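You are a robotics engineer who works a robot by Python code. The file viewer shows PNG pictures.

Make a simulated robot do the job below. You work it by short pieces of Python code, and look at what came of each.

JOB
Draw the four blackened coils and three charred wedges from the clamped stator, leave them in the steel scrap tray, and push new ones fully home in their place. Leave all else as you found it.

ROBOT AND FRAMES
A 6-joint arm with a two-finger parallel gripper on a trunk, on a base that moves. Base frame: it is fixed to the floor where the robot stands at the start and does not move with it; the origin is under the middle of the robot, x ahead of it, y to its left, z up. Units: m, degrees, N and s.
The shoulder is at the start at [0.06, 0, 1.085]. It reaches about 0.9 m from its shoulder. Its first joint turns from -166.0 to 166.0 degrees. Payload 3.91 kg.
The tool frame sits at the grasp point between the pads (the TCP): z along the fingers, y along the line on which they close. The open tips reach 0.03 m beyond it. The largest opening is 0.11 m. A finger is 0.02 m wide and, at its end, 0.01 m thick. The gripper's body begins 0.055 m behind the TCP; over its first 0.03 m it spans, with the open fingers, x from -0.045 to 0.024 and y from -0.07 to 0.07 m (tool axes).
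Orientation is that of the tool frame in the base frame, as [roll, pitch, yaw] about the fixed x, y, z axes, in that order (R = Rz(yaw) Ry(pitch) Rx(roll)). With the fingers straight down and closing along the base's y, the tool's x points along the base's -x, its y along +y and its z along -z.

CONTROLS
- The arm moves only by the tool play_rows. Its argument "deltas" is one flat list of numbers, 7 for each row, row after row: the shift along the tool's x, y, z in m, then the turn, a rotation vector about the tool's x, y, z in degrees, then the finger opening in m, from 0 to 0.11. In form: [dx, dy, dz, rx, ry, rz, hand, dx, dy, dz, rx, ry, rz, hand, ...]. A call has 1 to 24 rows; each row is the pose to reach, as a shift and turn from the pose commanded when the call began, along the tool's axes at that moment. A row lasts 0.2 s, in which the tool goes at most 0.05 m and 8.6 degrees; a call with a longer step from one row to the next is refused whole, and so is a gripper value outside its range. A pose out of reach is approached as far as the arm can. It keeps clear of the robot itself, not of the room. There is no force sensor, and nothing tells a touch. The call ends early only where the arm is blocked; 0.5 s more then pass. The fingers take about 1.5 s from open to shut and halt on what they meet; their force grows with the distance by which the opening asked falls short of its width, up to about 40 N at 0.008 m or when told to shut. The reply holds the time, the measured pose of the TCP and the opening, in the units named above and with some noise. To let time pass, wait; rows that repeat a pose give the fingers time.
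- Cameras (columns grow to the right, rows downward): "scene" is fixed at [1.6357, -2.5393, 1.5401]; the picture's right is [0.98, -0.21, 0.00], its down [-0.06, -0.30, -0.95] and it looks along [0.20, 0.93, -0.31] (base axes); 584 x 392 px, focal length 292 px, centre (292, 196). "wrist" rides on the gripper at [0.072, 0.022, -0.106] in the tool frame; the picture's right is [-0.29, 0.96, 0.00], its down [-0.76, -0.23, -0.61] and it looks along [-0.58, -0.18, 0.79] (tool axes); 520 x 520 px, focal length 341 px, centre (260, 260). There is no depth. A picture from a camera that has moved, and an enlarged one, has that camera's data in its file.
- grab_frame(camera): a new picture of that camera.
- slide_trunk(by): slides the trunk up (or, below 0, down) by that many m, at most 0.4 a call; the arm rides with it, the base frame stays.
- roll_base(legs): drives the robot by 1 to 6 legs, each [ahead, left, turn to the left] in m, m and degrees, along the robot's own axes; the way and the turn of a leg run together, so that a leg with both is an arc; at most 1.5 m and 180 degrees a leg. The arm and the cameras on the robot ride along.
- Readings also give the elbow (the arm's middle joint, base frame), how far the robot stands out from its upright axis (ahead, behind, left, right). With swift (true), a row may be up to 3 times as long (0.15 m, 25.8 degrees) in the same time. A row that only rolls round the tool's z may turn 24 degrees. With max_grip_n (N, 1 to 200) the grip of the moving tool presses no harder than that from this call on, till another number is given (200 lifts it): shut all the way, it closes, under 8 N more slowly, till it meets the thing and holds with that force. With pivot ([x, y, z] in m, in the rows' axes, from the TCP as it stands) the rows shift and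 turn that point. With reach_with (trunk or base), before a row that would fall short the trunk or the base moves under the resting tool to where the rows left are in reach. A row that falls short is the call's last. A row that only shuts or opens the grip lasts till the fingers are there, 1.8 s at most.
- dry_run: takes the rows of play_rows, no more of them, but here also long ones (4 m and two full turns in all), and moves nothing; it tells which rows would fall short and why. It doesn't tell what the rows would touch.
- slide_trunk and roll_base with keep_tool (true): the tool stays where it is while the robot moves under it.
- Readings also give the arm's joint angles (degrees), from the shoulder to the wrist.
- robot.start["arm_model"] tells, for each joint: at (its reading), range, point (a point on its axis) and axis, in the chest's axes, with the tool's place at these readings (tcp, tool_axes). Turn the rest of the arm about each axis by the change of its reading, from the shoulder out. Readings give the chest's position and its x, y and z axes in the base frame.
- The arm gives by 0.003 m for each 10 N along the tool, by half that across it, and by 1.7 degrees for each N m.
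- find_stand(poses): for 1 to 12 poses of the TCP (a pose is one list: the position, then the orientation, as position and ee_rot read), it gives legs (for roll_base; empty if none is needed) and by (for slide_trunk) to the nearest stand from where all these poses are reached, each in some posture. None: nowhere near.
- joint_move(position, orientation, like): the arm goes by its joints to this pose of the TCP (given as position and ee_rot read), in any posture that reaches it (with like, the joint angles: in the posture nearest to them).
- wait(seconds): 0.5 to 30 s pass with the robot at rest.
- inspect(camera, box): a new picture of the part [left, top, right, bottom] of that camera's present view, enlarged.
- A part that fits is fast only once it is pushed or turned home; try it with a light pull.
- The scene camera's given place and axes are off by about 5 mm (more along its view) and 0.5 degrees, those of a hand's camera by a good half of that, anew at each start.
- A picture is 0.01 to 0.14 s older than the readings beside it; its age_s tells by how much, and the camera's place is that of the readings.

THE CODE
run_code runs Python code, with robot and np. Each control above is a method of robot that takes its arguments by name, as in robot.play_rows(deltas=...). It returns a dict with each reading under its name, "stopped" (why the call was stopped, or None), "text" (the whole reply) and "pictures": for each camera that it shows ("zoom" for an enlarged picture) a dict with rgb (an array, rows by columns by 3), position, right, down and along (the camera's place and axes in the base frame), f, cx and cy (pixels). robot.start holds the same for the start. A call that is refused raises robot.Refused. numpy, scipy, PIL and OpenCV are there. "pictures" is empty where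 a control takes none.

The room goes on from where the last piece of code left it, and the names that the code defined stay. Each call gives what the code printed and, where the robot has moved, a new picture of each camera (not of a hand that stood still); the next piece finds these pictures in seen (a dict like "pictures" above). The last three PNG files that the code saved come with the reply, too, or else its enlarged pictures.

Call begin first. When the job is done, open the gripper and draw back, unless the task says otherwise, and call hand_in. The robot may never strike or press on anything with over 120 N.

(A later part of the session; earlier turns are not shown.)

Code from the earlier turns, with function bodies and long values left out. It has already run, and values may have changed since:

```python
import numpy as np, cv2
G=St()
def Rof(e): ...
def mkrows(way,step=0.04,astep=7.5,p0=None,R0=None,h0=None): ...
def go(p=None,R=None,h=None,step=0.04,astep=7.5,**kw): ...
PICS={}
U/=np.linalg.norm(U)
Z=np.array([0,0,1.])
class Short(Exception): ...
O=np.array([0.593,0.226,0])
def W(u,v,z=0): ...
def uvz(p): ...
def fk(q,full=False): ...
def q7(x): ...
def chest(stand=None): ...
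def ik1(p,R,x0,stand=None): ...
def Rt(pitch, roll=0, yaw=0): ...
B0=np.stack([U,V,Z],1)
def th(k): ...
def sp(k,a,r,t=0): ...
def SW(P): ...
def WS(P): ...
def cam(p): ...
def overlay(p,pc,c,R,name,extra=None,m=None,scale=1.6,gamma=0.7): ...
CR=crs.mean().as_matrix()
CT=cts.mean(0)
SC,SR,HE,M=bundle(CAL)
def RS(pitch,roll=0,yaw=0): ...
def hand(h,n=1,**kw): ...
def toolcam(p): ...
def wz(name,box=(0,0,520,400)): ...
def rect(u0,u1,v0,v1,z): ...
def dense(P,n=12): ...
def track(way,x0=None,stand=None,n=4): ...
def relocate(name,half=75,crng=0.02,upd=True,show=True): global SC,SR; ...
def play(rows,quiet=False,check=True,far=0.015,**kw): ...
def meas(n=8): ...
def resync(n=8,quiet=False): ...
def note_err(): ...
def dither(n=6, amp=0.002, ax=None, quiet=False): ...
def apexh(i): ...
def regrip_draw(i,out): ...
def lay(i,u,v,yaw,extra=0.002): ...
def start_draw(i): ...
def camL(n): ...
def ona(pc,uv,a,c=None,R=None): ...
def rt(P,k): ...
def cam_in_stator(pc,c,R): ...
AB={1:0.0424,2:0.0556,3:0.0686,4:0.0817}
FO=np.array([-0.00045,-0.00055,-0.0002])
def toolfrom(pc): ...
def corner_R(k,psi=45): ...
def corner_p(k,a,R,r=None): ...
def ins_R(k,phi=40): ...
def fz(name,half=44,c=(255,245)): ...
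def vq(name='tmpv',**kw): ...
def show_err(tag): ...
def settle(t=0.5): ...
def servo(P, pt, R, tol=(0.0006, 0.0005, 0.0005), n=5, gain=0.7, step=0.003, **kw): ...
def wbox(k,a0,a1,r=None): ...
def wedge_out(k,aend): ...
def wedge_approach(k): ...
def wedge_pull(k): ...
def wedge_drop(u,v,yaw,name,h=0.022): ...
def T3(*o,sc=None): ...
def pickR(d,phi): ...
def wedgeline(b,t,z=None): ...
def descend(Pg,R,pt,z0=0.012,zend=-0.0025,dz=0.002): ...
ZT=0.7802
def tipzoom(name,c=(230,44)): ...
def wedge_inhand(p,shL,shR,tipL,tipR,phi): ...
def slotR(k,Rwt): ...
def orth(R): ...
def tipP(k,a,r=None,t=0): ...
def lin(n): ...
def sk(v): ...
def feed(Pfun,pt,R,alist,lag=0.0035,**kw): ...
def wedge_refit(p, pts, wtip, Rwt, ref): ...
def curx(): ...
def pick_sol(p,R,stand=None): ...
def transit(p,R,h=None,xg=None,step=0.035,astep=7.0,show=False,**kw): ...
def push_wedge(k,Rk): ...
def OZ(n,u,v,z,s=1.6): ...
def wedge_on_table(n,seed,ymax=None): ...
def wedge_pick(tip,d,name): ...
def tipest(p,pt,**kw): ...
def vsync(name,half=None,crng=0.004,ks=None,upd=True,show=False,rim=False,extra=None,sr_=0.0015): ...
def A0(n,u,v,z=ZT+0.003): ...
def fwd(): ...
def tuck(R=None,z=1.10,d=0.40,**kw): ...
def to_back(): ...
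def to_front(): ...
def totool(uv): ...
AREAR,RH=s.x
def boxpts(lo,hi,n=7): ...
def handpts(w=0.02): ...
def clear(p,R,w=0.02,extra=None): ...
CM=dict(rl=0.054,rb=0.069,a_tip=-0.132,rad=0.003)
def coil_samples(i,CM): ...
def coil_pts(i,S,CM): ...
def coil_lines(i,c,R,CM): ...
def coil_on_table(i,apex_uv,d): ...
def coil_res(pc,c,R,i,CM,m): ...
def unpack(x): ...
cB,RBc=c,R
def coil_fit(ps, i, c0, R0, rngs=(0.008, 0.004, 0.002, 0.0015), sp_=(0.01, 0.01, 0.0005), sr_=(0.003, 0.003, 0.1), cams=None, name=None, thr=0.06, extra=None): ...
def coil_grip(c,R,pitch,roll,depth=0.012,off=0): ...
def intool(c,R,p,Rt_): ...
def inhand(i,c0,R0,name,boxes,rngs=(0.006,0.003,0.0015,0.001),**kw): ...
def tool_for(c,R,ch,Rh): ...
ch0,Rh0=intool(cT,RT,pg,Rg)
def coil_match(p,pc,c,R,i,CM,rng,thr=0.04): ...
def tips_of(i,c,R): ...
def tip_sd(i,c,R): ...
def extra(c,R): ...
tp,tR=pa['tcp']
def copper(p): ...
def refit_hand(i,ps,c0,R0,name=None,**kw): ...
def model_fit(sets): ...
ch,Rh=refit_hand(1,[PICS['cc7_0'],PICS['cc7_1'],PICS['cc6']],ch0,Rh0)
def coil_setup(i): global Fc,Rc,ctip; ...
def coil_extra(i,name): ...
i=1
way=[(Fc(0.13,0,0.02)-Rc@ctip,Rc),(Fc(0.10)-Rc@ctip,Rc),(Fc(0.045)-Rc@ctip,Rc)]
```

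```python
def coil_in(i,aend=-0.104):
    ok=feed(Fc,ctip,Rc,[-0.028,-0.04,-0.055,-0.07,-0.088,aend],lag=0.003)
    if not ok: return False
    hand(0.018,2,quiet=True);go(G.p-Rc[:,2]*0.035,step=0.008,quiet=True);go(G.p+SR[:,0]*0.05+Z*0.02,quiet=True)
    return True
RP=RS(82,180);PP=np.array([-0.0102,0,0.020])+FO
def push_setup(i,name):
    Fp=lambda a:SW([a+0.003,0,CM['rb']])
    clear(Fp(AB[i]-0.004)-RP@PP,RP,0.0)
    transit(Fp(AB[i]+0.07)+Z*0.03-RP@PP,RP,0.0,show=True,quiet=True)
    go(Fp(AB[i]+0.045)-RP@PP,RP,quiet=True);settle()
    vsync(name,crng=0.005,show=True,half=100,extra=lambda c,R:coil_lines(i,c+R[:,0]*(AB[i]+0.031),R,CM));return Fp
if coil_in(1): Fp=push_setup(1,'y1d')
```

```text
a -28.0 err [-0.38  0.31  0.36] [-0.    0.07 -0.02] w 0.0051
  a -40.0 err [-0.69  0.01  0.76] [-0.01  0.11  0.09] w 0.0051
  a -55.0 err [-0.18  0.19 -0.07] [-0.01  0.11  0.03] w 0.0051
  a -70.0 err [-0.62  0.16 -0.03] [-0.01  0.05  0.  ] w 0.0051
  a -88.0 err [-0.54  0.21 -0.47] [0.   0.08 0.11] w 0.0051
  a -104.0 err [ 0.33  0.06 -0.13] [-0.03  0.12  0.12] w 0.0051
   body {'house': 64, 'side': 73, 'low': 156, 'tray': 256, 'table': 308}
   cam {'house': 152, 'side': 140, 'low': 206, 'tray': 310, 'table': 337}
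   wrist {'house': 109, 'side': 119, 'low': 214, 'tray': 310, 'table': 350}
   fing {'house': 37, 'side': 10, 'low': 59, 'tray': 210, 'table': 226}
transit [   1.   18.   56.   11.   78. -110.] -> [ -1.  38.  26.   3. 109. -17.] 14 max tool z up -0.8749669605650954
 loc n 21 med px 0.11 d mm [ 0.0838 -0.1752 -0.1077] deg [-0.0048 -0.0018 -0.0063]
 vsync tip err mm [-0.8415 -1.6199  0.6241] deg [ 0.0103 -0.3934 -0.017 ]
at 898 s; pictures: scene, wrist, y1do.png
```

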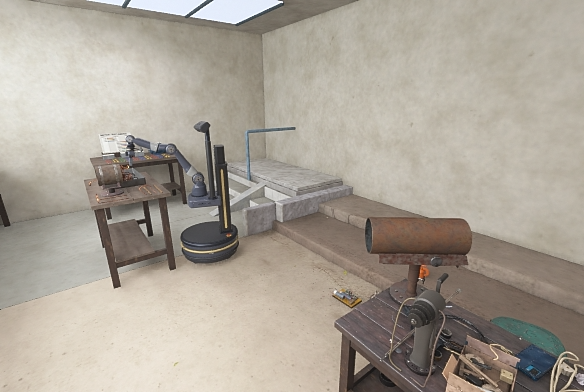

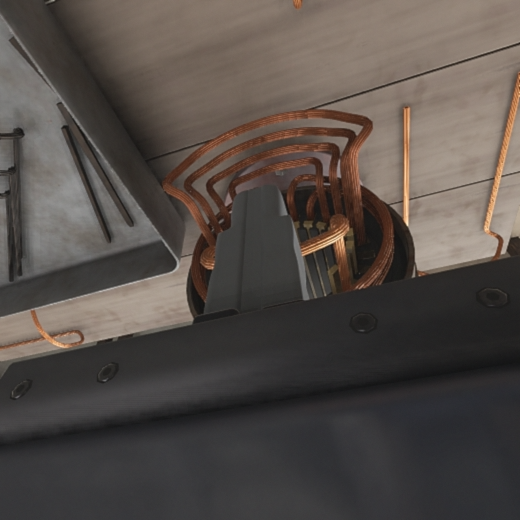

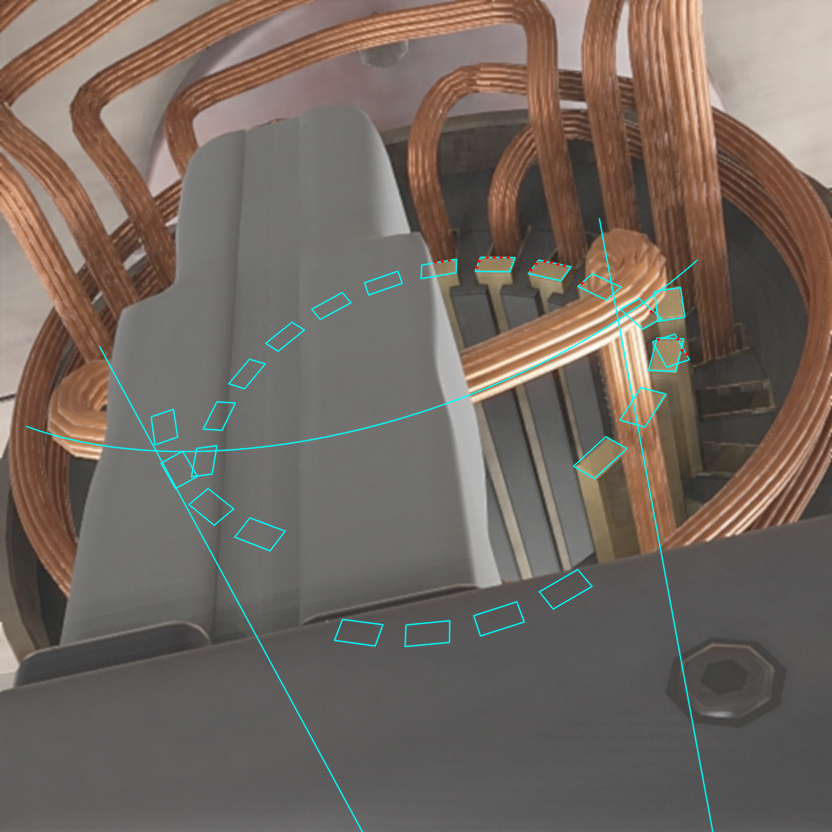

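```python
def feed_r(Pfun,pt,R,alist,lag):
    for a in alist:
        go(Pfun(a)-R@pt,R,step=0.002,quiet=True);settle();r=G.last
        er=(np.array(r['position'])+Rof(r['ee_rot'])@pt-Pfun(a))@SR;tp,tR=vq();e=(tp+tR@pt-Pfun(a))@SR
        print('  a %.1f vis'%(a*1000),np.round(e*1000,2),'n',G.nfit,'read',np.round(er*1000,2),'-> at %.1f'%((a+e[0])*1000))
        if min(e[0],er[0]+0.001)>lag: print('LAG');return False
    return True
def push_coil(i,Fp):
    a0=AB[i]
    ok=feed_r(Fp,PP,RP,a0+np.array([0.03,0.02,0.012,0.007,0.004,0.002,0,-0.0015,-0.003,-0.0045,-0.006,-0.0075]),0.004)
    go(Fp(a0+0.008)-RP@PP,RP,step=0.003,quiet=True);go(Fp(a0+0.06)+Z*0.01-RP@PP,RP,quiet=True)
push_coil(1,Fp)
```

```text
a 72.4 vis [ 0.2   0.66 -1.03] n 26 read [0.45 2.15 1.41] -> at 72.6
  a 62.4 vis [ 0.65  0.45 -0.77] n 27 read [2.4  2.1  0.27] -> at 63.1
  a 54.4 vis [1.97 0.42 0.29] n 25 read [ 1.26  1.11 -0.17] -> at 56.4
  a 49.4 vis [ 0.49  0.79 -0.42] n 36 read [ 1.14  3.13 -0.4 ] -> at 49.9
  a 46.4 vis [ 0.08 -0.06 -0.09] n 42 read [-0.46  1.5  -0.52] -> at 46.5
  a 44.4 vis [ 0.47  0.7  -0.44] n 48 read [-1.01  2.89 -0.93] -> at 44.9
  a 42.4 vis [ 0.2   0.55 -0.79] n 50 read [ 0.92  2.26 -0.83] -> at 42.6
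  a 40.9 vis [ 1.57  1.03 -0.31] n 57 read [0.59 2.12 0.75] -> at 42.5
  a 39.4 vis [ 3.11  1.05 -0.24] n 56 read [2.12 2.2  0.73] -> at 42.5
  a 37.9 vis [ 4.56  1.09 -0.44] n 59 read [3.49 2.19 0.53] -> at 42.5
LAG
at 915 s; pictures: scene, wrist, 1978_zoom.png, 1983_zoom.png, 1988_zoom.png
```

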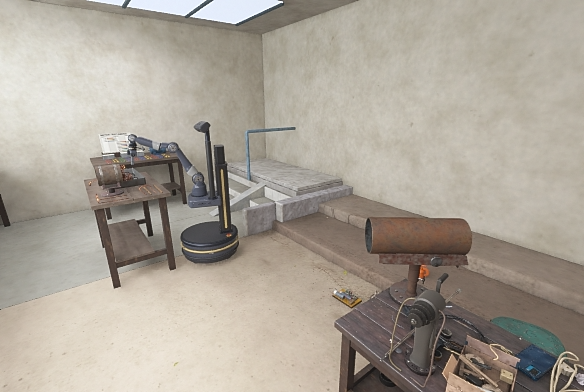

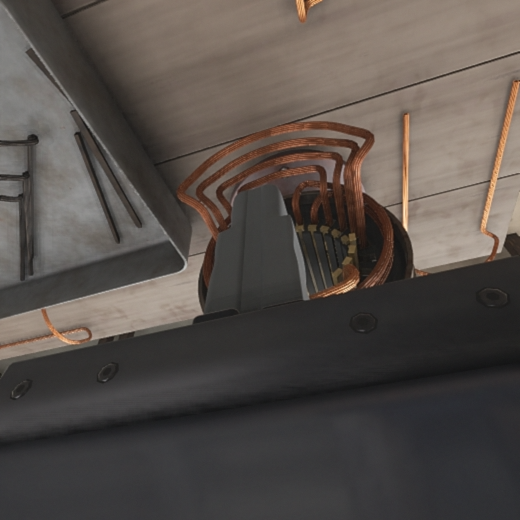

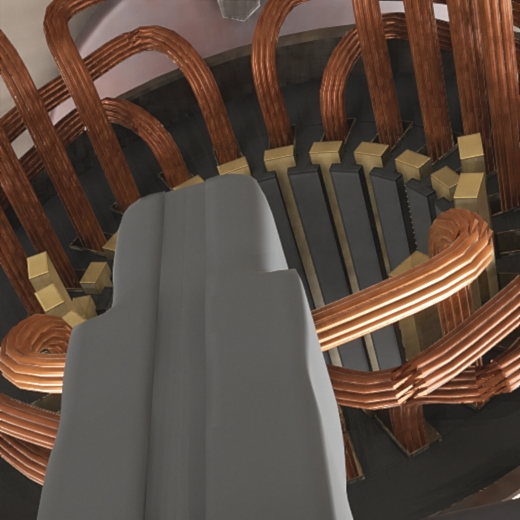

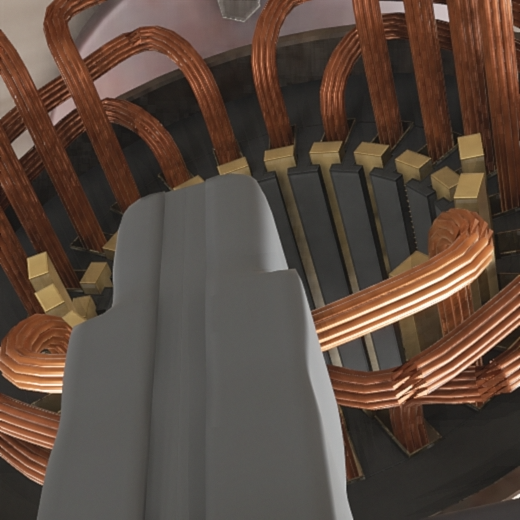

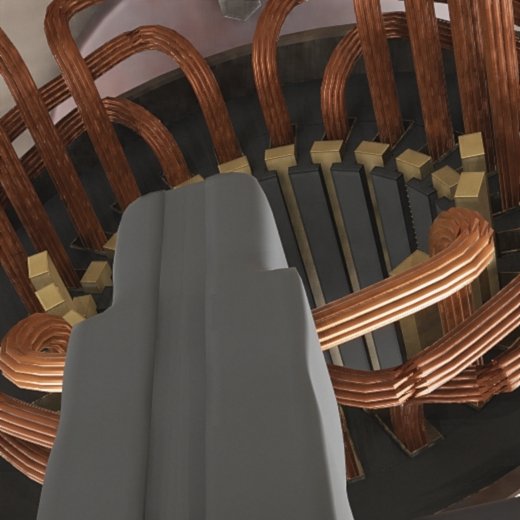

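```python
import inspect as _i
print(CM, AB)
print(uvz(cB), RBc)
```

```text
{'rl': 0.0541, 'rb': 0.0691, 'a_tip': -0.1362, 'rad': 0.003} {1: 0.0424, 2: 0.0556, 3: 0.0686, 4: 0.0817}
[ 0.2642 -0.0556  0.7503] [[-0.4755 -0.8797 -0.0012]
 [ 0.8797 -0.4755 -0.0024]
 [ 0.0015 -0.0022  1.    ]]
at 915 s; pictures: none, as the robot has not moved
```

```python
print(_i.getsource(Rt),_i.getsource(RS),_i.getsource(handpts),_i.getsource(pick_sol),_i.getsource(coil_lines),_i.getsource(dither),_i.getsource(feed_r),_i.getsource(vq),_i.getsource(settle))
print('FO',FO)
for off in (-15,-10,0,10,15):
    pg,Rg=coil_grip(cB,RBc,60,90,depth=0.012,off=off)
    print(off,np.round(uvz(pg),4),'axes in bench',np.round(B0.T@Rg,2).tolist());clear(pg,Rg,0.022)
    try: print(np.round(pick_sol(pg,Rg)))
    except Exception as e: print(e)
print(np.round(uvz(G.p),3),np.round(curx()))
```

```text
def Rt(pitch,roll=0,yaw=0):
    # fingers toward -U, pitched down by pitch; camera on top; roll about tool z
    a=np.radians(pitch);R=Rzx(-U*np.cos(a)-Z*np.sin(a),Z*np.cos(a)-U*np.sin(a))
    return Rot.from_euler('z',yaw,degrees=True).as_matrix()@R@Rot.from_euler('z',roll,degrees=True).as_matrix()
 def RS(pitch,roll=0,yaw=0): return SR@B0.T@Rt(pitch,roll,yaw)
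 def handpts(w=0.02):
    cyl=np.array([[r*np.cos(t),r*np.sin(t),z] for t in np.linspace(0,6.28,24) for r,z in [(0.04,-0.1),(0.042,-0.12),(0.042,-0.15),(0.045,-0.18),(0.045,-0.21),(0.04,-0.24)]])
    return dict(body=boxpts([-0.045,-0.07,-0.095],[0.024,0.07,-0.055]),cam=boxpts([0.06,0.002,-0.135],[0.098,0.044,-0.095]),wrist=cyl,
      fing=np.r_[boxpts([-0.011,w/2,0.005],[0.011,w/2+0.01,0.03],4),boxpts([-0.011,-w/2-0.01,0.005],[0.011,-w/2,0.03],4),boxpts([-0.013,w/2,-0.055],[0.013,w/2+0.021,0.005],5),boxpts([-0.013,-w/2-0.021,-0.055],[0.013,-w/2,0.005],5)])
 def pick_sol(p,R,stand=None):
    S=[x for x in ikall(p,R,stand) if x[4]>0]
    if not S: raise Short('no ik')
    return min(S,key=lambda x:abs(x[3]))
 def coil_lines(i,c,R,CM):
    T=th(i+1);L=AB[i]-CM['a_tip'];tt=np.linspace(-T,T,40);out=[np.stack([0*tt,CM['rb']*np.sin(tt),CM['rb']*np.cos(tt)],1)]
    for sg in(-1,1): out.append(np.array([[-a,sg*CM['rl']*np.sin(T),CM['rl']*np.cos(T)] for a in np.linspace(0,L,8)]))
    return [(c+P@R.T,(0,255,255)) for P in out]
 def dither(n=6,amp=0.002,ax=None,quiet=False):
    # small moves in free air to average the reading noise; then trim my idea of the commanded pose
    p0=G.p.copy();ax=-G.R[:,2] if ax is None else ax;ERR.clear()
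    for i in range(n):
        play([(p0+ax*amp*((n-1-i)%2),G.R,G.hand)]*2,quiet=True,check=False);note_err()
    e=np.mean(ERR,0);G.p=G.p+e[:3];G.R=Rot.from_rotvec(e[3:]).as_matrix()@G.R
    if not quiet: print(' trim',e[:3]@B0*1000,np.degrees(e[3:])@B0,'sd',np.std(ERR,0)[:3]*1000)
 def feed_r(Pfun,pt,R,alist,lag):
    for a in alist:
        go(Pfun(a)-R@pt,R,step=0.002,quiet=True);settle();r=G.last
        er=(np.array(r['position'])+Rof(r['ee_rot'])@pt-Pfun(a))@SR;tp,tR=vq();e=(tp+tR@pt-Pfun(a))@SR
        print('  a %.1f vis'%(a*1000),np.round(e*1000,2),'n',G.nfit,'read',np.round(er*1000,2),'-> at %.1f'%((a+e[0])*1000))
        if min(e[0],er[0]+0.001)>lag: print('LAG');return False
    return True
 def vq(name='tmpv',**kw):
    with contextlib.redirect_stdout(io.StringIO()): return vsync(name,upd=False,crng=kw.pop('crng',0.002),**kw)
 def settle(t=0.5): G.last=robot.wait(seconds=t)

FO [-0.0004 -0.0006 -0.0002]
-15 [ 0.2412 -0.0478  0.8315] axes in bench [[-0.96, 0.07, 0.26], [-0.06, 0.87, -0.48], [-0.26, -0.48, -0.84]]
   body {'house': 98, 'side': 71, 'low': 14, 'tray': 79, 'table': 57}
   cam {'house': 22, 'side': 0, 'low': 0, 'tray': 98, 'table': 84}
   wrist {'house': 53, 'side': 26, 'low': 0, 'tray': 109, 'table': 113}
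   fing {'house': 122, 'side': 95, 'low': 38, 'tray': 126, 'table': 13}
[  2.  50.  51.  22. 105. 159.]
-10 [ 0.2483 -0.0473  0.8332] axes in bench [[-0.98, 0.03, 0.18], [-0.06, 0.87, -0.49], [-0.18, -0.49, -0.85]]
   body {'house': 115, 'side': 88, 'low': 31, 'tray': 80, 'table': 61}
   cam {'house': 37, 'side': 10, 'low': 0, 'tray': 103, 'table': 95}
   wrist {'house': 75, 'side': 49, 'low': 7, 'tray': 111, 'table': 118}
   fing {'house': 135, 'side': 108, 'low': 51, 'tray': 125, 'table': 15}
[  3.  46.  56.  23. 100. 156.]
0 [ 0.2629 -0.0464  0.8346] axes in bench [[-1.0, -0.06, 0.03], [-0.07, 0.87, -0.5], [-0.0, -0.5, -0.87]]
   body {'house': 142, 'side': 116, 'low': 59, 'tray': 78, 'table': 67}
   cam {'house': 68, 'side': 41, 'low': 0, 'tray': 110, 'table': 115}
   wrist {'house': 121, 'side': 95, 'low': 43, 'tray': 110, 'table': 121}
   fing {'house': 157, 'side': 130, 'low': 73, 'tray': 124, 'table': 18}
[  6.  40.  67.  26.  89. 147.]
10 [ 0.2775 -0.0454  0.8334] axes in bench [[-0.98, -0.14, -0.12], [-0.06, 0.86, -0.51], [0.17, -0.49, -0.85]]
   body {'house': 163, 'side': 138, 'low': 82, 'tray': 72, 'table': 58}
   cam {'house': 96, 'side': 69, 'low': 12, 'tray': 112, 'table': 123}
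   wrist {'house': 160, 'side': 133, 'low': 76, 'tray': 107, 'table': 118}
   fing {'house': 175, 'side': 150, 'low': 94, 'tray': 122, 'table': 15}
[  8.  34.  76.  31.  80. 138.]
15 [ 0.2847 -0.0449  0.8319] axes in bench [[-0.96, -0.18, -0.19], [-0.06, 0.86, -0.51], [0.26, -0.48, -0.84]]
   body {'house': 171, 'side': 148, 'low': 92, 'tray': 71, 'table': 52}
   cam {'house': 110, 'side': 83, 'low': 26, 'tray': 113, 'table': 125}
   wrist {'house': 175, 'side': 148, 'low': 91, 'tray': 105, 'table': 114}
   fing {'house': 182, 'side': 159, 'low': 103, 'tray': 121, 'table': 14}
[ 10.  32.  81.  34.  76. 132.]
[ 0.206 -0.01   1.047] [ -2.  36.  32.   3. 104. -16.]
at 915 s; pictures: none, as the robot has not moved
```

```python
CM['a_tip']=-0.1353
OFF=15
pg,Rg=coil_grip(cB,RBc,60,90,depth=0.012,off=OFF)
ch0,Rh0=intool(cB,RBc,pg,Rg)
tt=tips_of(2,ch0,Rh0)
def tpx(P):
    d=(np.atleast_2d(P)-CT)@CR;return np.round(d[:,:2]/d[:,2:]*340.9+260)
print('tips px',tpx(tt),'bow',tpx(coil_lines(2,ch0,Rh0,CM)[0][0][[0,20,39]]))
Rc_=SR@Rh0.T
for a in (0.13,0.03,-0.104):
    p=SW([a,0,CM['rl']*np.cos(th(3))])-Rc_@tt.mean(0);print(a,np.round(pick_sol(p,Rc_)))
clear(p,Rc_,0.018)
p1=pg-Rg[:,2]*0.12+U*0.02
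clear(p1,Rg,0.022)
go(G.p+U*0.10,quiet=True)
transit(p1+U*0.03+Z*0.06,Rg,0.022,show=True,quiet=True)
go(p1,Rg,quiet=True);settle();dither(4,ax=Z)
p=wz('cb1',None)
pc=cam(p)
overlay(p,pc,None,None,'cb1o',coil_lines(2,cB,RBc,CM),gamma=0.9)
```

```text
tips px [[ 97. 228.]
 [ 56. 118.]] bow [[297. 275.]
 [249. 180.]
 [265.  27.]]
0.13 [   4.  -12.   95.    0.   65. -117.]
0.03 [  -3.    3.   82.   -4.   62. -109.]
-0.104 [  -8.   23.   58.   -7.   66. -104.]
   body {'house': 101, 'side': 98, 'low': 131, 'tray': 251, 'table': 251}
   cam {'house': 169, 'side': 155, 'low': 203, 'tray': 285, 'table': 324}
   wrist {'house': 151, 'side': 143, 'low': 190, 'tray': 307, 'table': 313}
   fing {'house': 62, 'side': 35, 'low': 49, 'tray': 213, 'table': 214}
   body {'house': 213, 'side': 189, 'low': 134, 'tray': 104, 'table': 153}
   cam {'house': 157, 'side': 136, 'low': 111, 'tray': 167, 'table': 226}
   wrist {'house': 218, 'side': 193, 'low': 157, 'tray': 159, 'table': 214}
   fing {'house': 217, 'side': 190, 'low': 133, 'tray': 113, 'table': 114}
transit [  1.  18.  57.   3.  96. -20.] -> [ 21.  22.  67.  32. 102. 135.] 26 max tool z up -0.8377826516062227
 trim [ 0.8408  2.526  -0.8037] [0.0225 0.5042 0.1209] sd [0.9984 0.5403 0.3742]
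at 926 s; pictures: scene, wrist, cb1o.png
```

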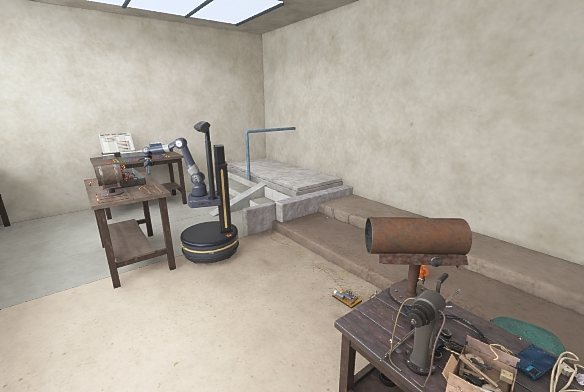

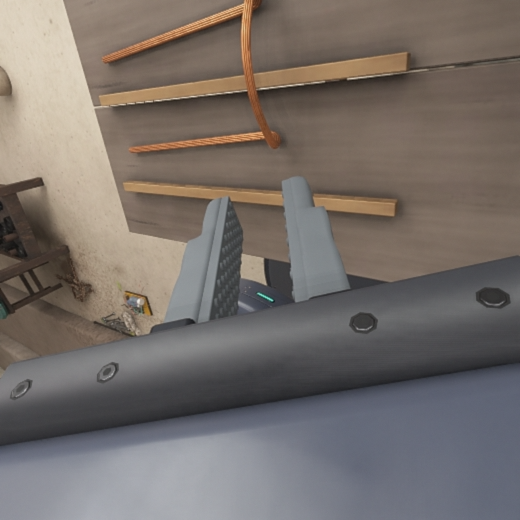

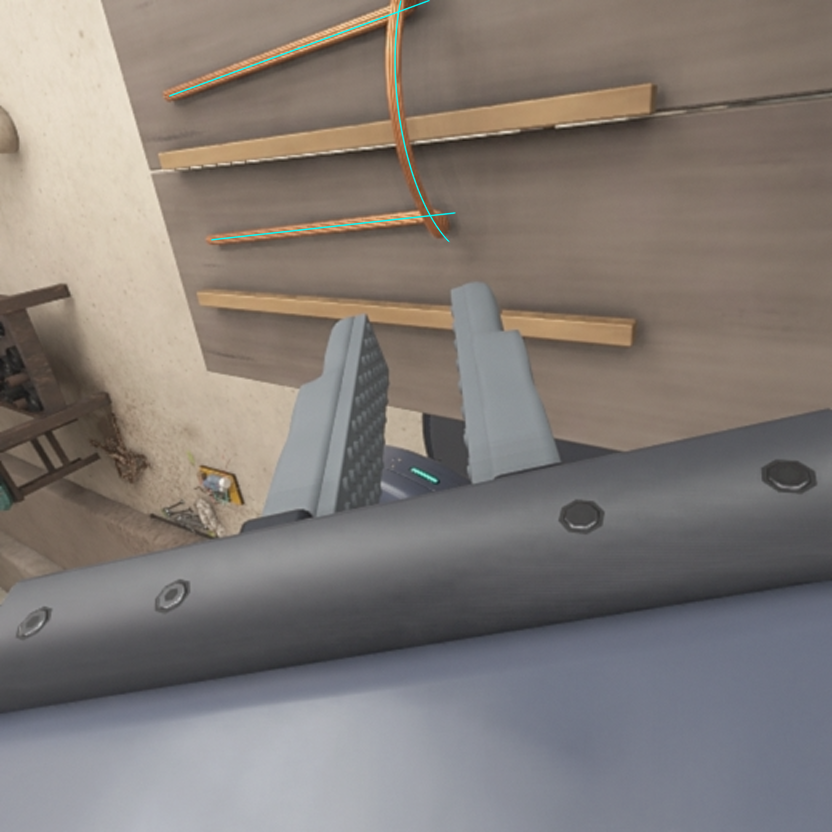

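```python
go(pg-Rg[:,2]*0.05,Rg,quiet=True);settle();dither(4,ax=Z)
p=wz('cb2',[30,0,330,300])
cB,RBc=coil_fit([p],2,cB,RBc,name='cb2o')
pg,Rg=coil_grip(cB,RBc,60,90,depth=0.012,off=OFF);print(np.round(uvz(pg),4));clear(pg,Rg,0.022)
go(pg-Rg[:,2]*0.018,Rg,step=0.015,quiet=True);settle()
p=wz('cb3',[30,30,330,330]);overlay(p,cam(p),None,None,'cb3o',coil_lines(2,cB,RBc,CM),gamma=0.9)
```

```text
trim [-1.4596 -0.4359  0.9911] [ 0.2125 -0.1595  0.1329] sd [0.5916 0.4323 0.7762]
 coil n [58] tips [2] rms 0.44 d [ 0.03  0.05 -0.6 ] [ 0.06  0.11 -0.06]
[ 0.2847 -0.0448  0.8312]
   body {'house': 172, 'side': 148, 'low': 92, 'tray': 70, 'table': 52}
   cam {'house': 110, 'side': 83, 'low': 26, 'tray': 112, 'table': 125}
   wrist {'house': 175, 'side': 148, 'low': 91, 'tray': 104, 'table': 113}
   fing {'house': 182, 'side': 159, 'low': 103, 'tray': 120, 'table': 13}
at 931 s; pictures: scene, wrist, cb2o0.png, cb3o.png
```

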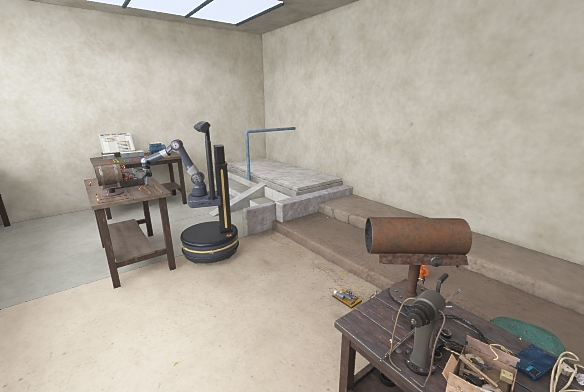

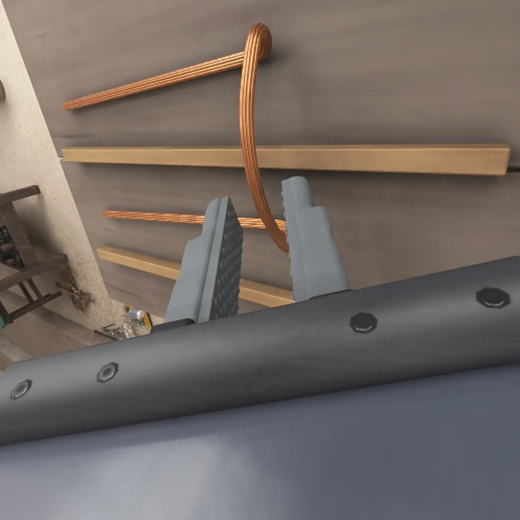

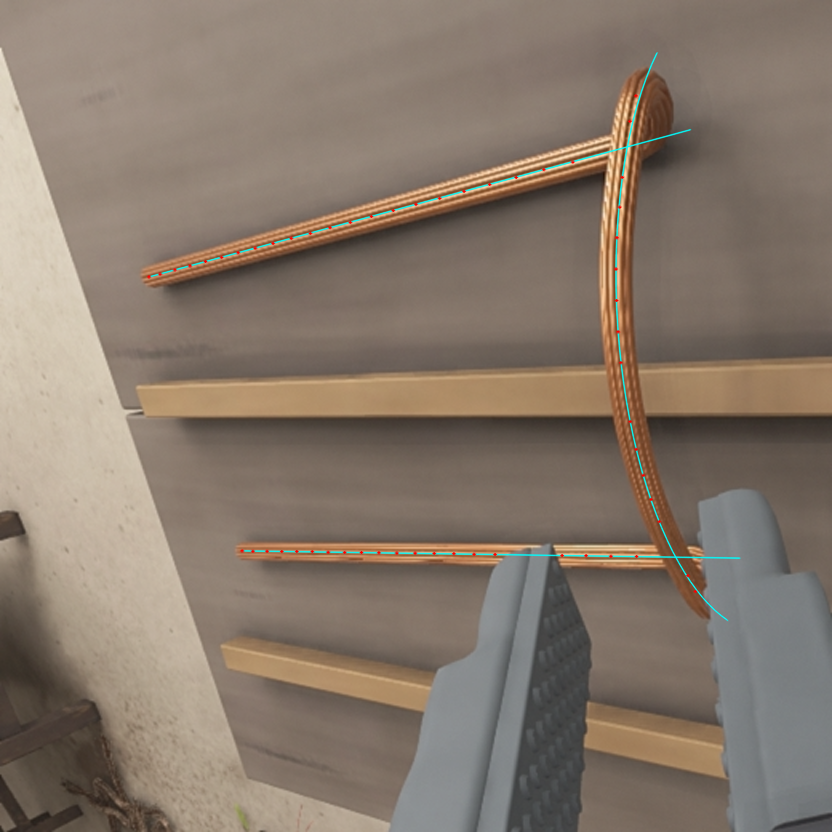

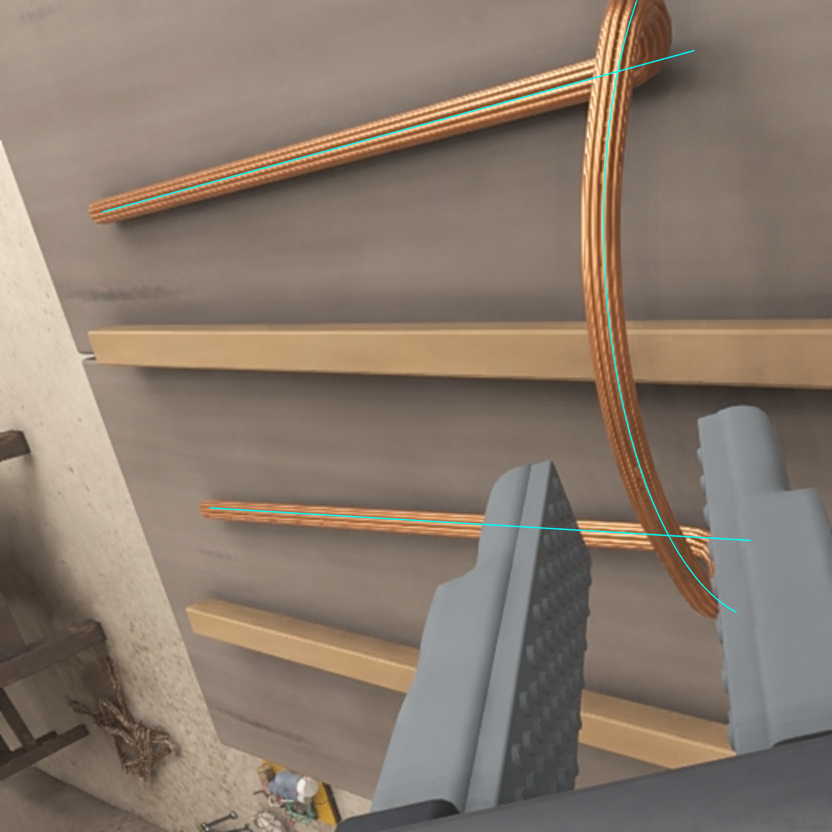

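```python
go(pg,Rg,step=0.006,quiet=True);settle()
hand(0.0,2)
print(G.last['width'])
go(G.p+Z*0.012,step=0.003,quiet=True);settle()
p=wz('cb4',[30,0,330,300])
go(G.p+Z*0.06+U*0.03,step=0.015,quiet=True);go(G.p+Z*0.06+U*0.03,step=0.02,quiet=True);settle()
print(G.last['width'],np.round(uvz(G.p),3))
ch0,Rh0=intool(cB,RBc,pg,Rg)
def refit_hand(i,ps,c0,R0,name=None,off=0,**kw):
    s,cc=np.sin(np.radians(off)),np.cos(np.radians(off))
    def extra(c,R): return [((c+(R[:,2]*cc-R[:,1]*s)*CM['rb'])[1]-FO[1])/0.0005]
    print('  extra0',extra(c0,R0))
    c,R=coil_fit(ps,i,c0,R0,rngs=(0.005,0.003,0.0015,0.001),sp_=(0.003,0.003,0.003),sr_=(0.03,0.03,0.03),cams=[toolcam(p) for p in ps],extra=extra,name=name,thr=0.05,**kw)
    print('  tips',np.round(tips_of(i,c,R)*1000,2).tolist(),'sd',np.round(tip_sd(i,c,R),2));return c,R
pa=wz('cb5',[20,0,330,310])
ch,Rh=refit_hand(2,[pa],ch0,Rh0,'cb5o',off=OFF)
```

```text
t 934.3 pos [0.8709, 0.3048, 0.8316] rot [-149.8, -14.8, -151.8] w 0.0058 J [8.9, 31.3, 0.0, 82.5, 34.6, 74.9, 132.5] stop None
  err mm [0.702  0.5303 0.3748] deg [-0.1639 -0.143  -0.0752]
0.0058
0.0058 [ 0.345 -0.045  0.963]
  extra0 [np.float64(-5.919743861770854e-14)]
 coil n [45] tips [2] rms 0.52 d [-0.2   0.55  0.35] [ 0.04 -0.12 -0.18]
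  tips [[-32.32, -152.95, 136.45], [50.61, -141.64, 155.5]] sd [0.28 0.08 0.16]
at 939 s; pictures: scene, wrist, cb5o0.png
```

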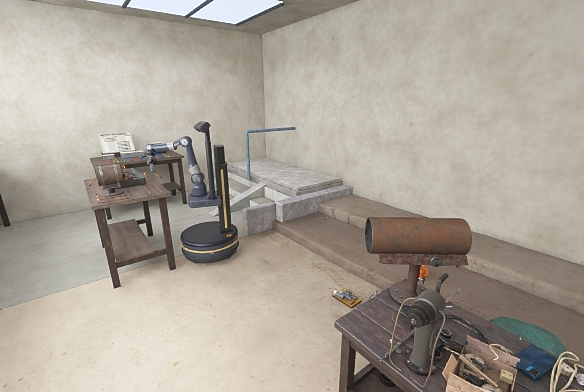

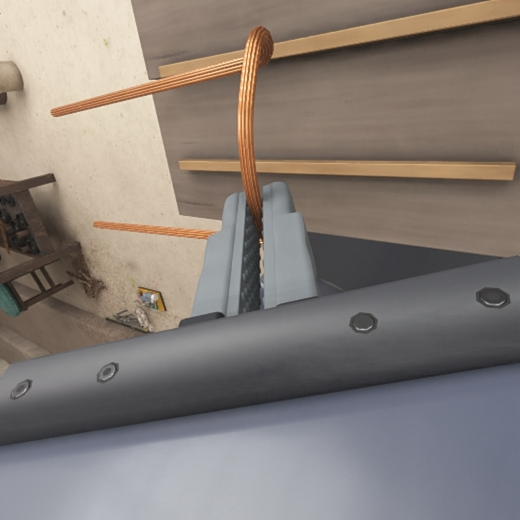

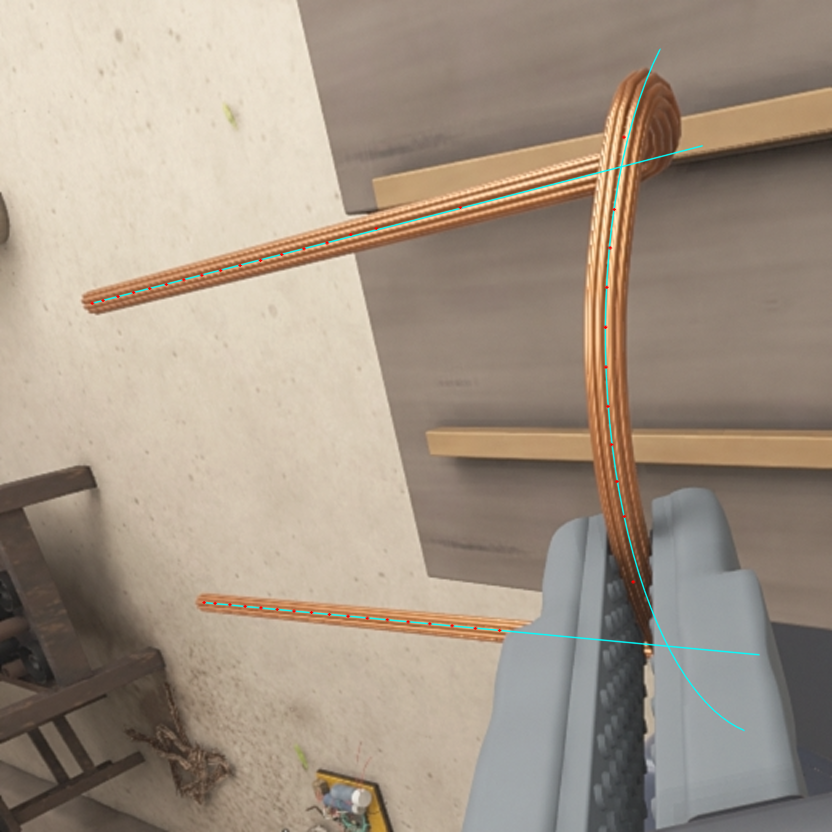

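```python
def segd(X,a,b):
    d=b-a;t=np.clip((X-a)@d/(d@d),0,1);return np.linalg.norm(X-a-t[:,None]*d,axis=1).min()
def sweep(i,p0,R0,x0,p1,R1,x1=None,N=30):
    x1=pick_sol(p1,R1) if x1 is None else x1;c,C=chest();P=np.concatenate([l for l,_ in coil_lines(i,ch,Rh,CM)]);res=[]
    x=x0
    for s in np.linspace(0,1,N):
        R=C@fk(q7(x0+(x1-x0)*s))[1];p=p0+(p1-p0)*s;x,e=ik1(p,R,x,None)
        _,_,pts=fk(q7(x),True);pts=[c+C@q for q in pts];X=p+P@R.T;S=WS(X);Q=(X-O)@B0
        ds=np.hypot(np.maximum(np.hypot(S[:,1],S[:,2])-0.086,0),np.maximum(np.maximum(AREAR-S[:,0],S[:,0]-0.087),0)).min()
        res.append([segd(X,pts[0],pts[1]),segd(X,pts[1],pts[3]),segd(X,pts[3],pts[5]),ds,Q[:,2].min()-0.842,-e,-abs(x[4])/1000,-abs(x[5])/1000])
    print('  min base,upper,fore,stator,above tray rim,-e,J5,J6',np.round(np.min(res,0)*1000),'end',np.round(x));return x
coil_setup(2)
pT=Fc(0.13,0,0.02)-Rc@ctip;print(np.round(uvz(pT),3),np.round(pick_sol(pT,Rc)))
sweep(2,G.p,G.R,curx(),pT,Rc)
for pm in [W(0.33,-0.1,1.10),W(0.25,-0.05,1.15),W(0.30,-0.02,1.13)]:
    x=pick_sol(pm,G.R);print(np.round(x));sweep(2,pm,G.R,x,pm+U*0.03,Rc)
```

```text
[ 0.418 -0.032  1.05 ] [   4.  -12.   91.    0.   68. -117.]
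  min base,upper,fore,stator,above tray rim,-e,J5,J6 [ 256.  255.  223.   37.  -37.   -0.  -93. -139.] end [   4.  -12.   91.    0.   68. -117.]
[  6.  16.  56.  36. 108. 158.]
  min base,upper,fore,stator,above tray rim,-e,J5,J6 [ 294.  262.  214.    8.   60.   -0. -108. -158.] end [-15.  -5.  77. -10.  76. -99.]
Traceback (most recent call last):
  File "code128", line 16, in <module>
    x=pick_sol(pm,G.R);print(np.round(x));sweep(2,pm,G.R,x,pm+U*0.03,Rc)
  File "code83", line 5, in pick_sol
    if not S: raise Short('no ik')
              ^^^^^^^^^^^^^^^^^^^^
Short: no ik
at 939 s; pictures: none, as the robot has not moved
```

```python
for pm in [W(0.42,-0.04,1.05),W(0.42,-0.04,1.08),W(0.40,-0.04,1.07)]:
    try:
        x=pick_sol(pm,G.R);print(np.round(x));sweep(2,pm,G.R,x,W(0.43,-0.032,1.08),Rc)
    except Short as e: print(e)
```

```text
[ 21.   8.  74.  33. 108. 140.]
  min base,upper,fore,stator,above tray rim,-e,J5,J6 [ 209.  197.  215.   52.   24.   -0. -108. -140.] end [   5.  -13.   87.    1.   73. -118.]
[ 21.   9.  68.  34. 113. 143.]
  min base,upper,fore,stator,above tray rim,-e,J5,J6 [ 219.  198.  209.   52.   39.   -0. -113. -143.] end [   5.  -13.   87.    1.   73. -118.]
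[ 19.  11.  67.  34. 110. 144.]
  min base,upper,fore,stator,above tray rim,-e,J5,J6 [ 229.  211.  213.   52.   33.   -0. -110. -144.] end [   5.  -13.   87.    1.   73. -118.]
at 939 s; pictures: none, as the robot has not moved
```

```python
go(W(0.43,-0.04,1.05),quiet=True)
sweep(2,G.p,G.R,curx(),W(0.44,-0.032,1.08),Rc)
transit(W(0.44,-0.032,1.08),Rc,show=True,quiet=True)
go(Fc(0.13,0,0.02)-Rc@ctip,Rc,quiet=True);settle();dither(4,ax=Z)
pa=wz('cb6',[20,0,330,310]);pb=wz('cb7',[35,80,195,240])
ch1,Rh1=refit_hand(2,[pa,pb],ch,Rh,'cb6o',off=OFF)
```

```text
min base,upper,fore,stator,above tray rim,-e,J5,J6 [ 199.  188.  215.   62.   24.   -0. -109. -139.] end [   6.  -15.   88.    2.   74. -120.]
transit [ 21.   6.  76.  33. 108. 140.] -> [   6.  -15.   88.    2.   74. -120.] 40 max tool z up -0.8330418828467976
 trim [ 1.3472  0.5706 -0.6139] [-0.2053 -0.2486 -0.1446] sd [0.7517 0.5025 0.7228]
  extra0 [np.float64(-0.8954266893965066)]
 coil n [27, 4] tips [2, 2] rms 0.56 d [-0.36 -0.26 -0.05] [ 0.24  0.15 -0.19]
  tips [[-32.04, -153.4, 136.49], [50.98, -142.02, 155.11]] sd [0.31 0.16 0.19]
at 953 s; pictures: scene, wrist, cb6o0.png, cb6o1.png
```

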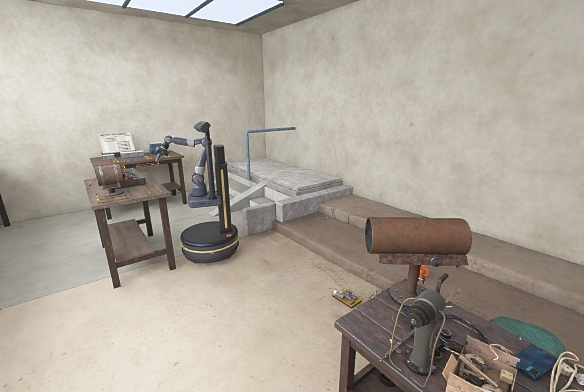

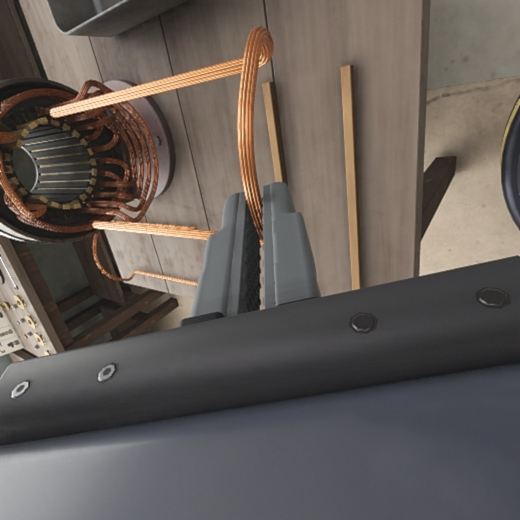

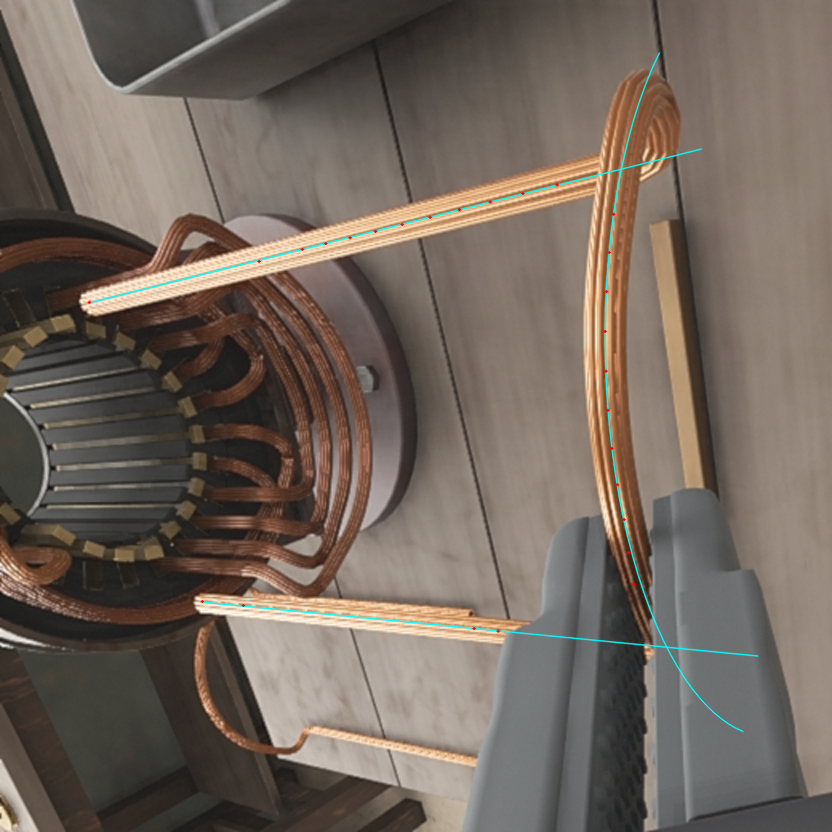

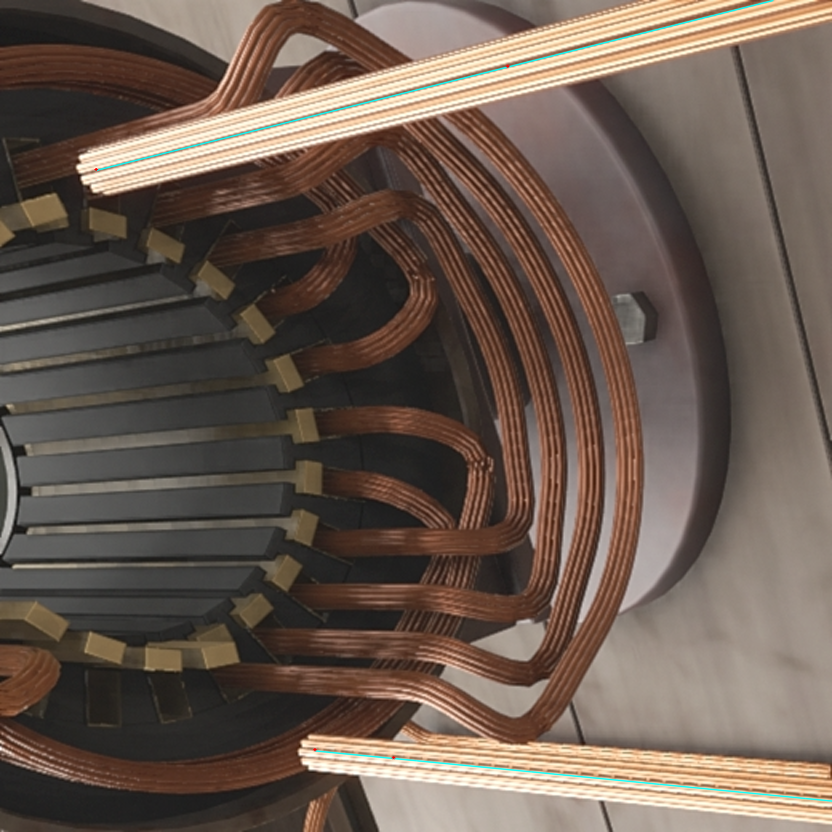

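```python
go(Fc(0.10)-Rc@ctip,Rc,quiet=True);go(Fc(0.062)-Rc@ctip,Rc,step=0.015,quiet=True);settle()
vsync('c2a',crng=0.005,show=True,extra=coil_extra(2,'c2a'))
go(Fc(0.05)-Rc@ctip,Rc,step=0.004,quiet=True);settle()
vsync('c2b',crng=0.003,show=True,extra=coil_extra(2,'c2b'))
```

```text
loc n 92 med px 0.10 d mm [-1.1648  0.9723  1.249 ] deg [ 0.0786 -0.057  -0.0251]
 vsync tip err mm [-0.524  -0.0936 -1.2337] deg [ 0.0863  0.1708 -0.0876]
 loc n 86 med px 0.11 d mm [0.4972 1.6061 1.2046] deg [ 0.0903 -0.0942 -0.0123]
 vsync tip err mm [0.3575 1.698  0.8462] deg [ 0.0823  0.1633 -0.0396]
at 957 s; pictures: scene, wrist, c2ao.png, c2bo.png
```

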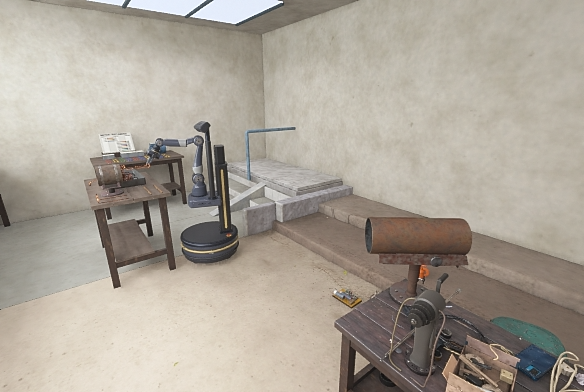

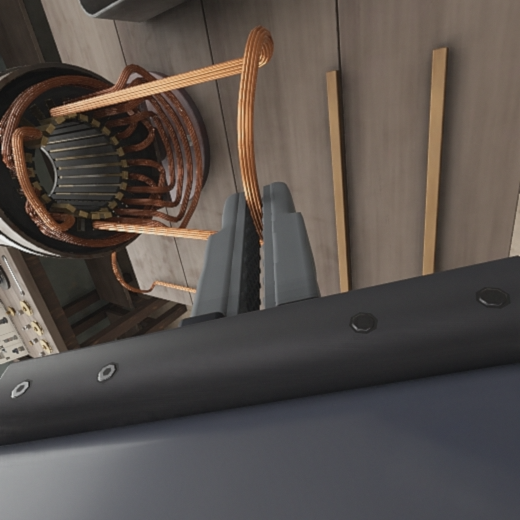

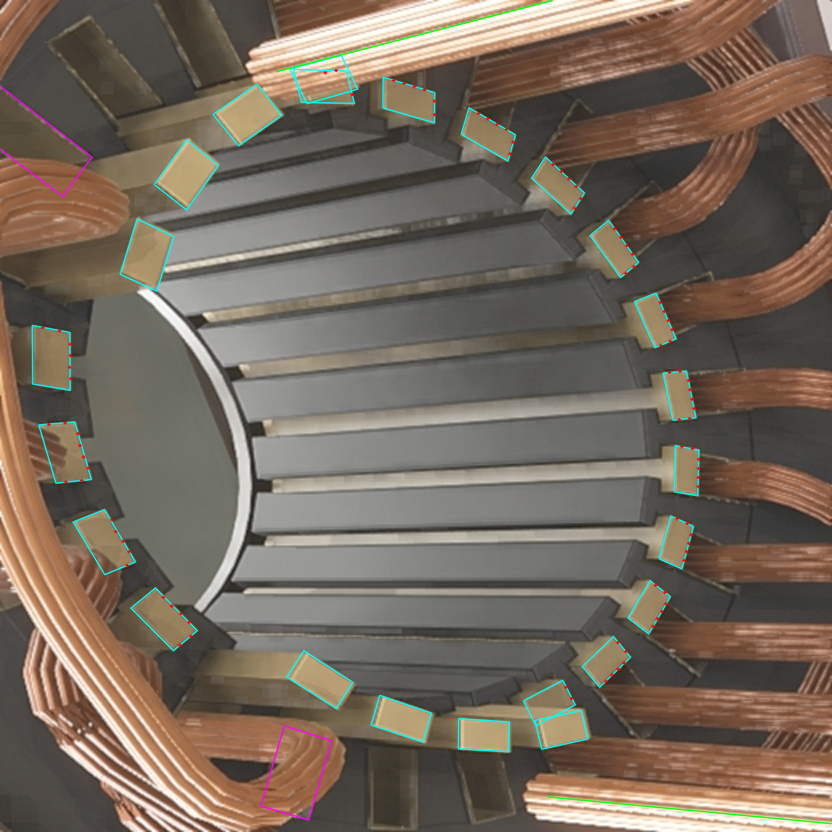

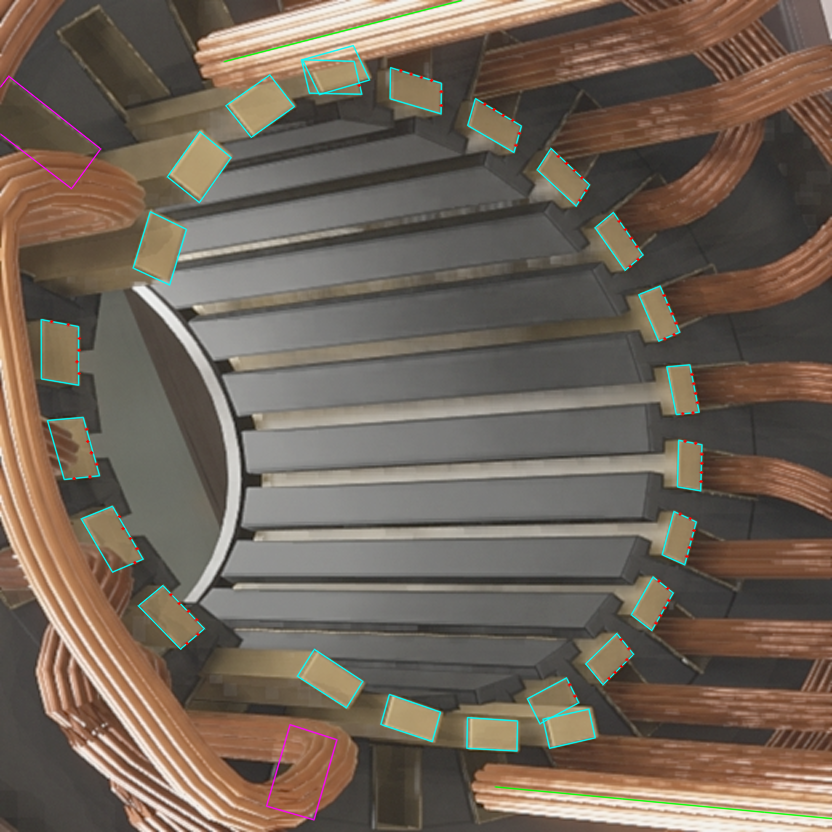

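```python
servo(Fc(0.03),ctip,Rc,tol=(0.001,0.0007,0.0007))
servo(Fc(0.012),ctip,Rc,tol=(0.001,0.0005,0.0005))
servo(Fc(0.003),ctip,Rc,tol=(0.001,0.0004,0.0004))
vsync('c2c',crng=0.002,show=True,upd=False,half=75,extra=coil_extra(2,'c2c'))
```

```text
servo err [-0.43 -2.49 -1.19] [-0.18 -0.32  0.41]
  servo err [-0.65 -1.97 -0.48] [-0.16 -0.3   0.41]
  servo err [0.23 0.07 0.34] [-0.18 -0.3   0.43]
  servo err [0.63 0.77 0.18] [-0.18 -0.3   0.44]
  servo err [-0.2   0.47 -0.07] [-0.18 -0.27  0.41]
  servo err [ 0.17 -0.24 -0.18] [-0.18 -0.24  0.44]
 loc n 81 med px 0.10 d mm [-0.5691  0.8473 -0.3295] deg [ 0.1062 -0.2079  0.0304]
 vsync tip err mm [0.0932 1.1804 0.7052] deg [-0.1705 -0.2752  0.4174]
at 966 s; pictures: scene, wrist, c2co.png
```

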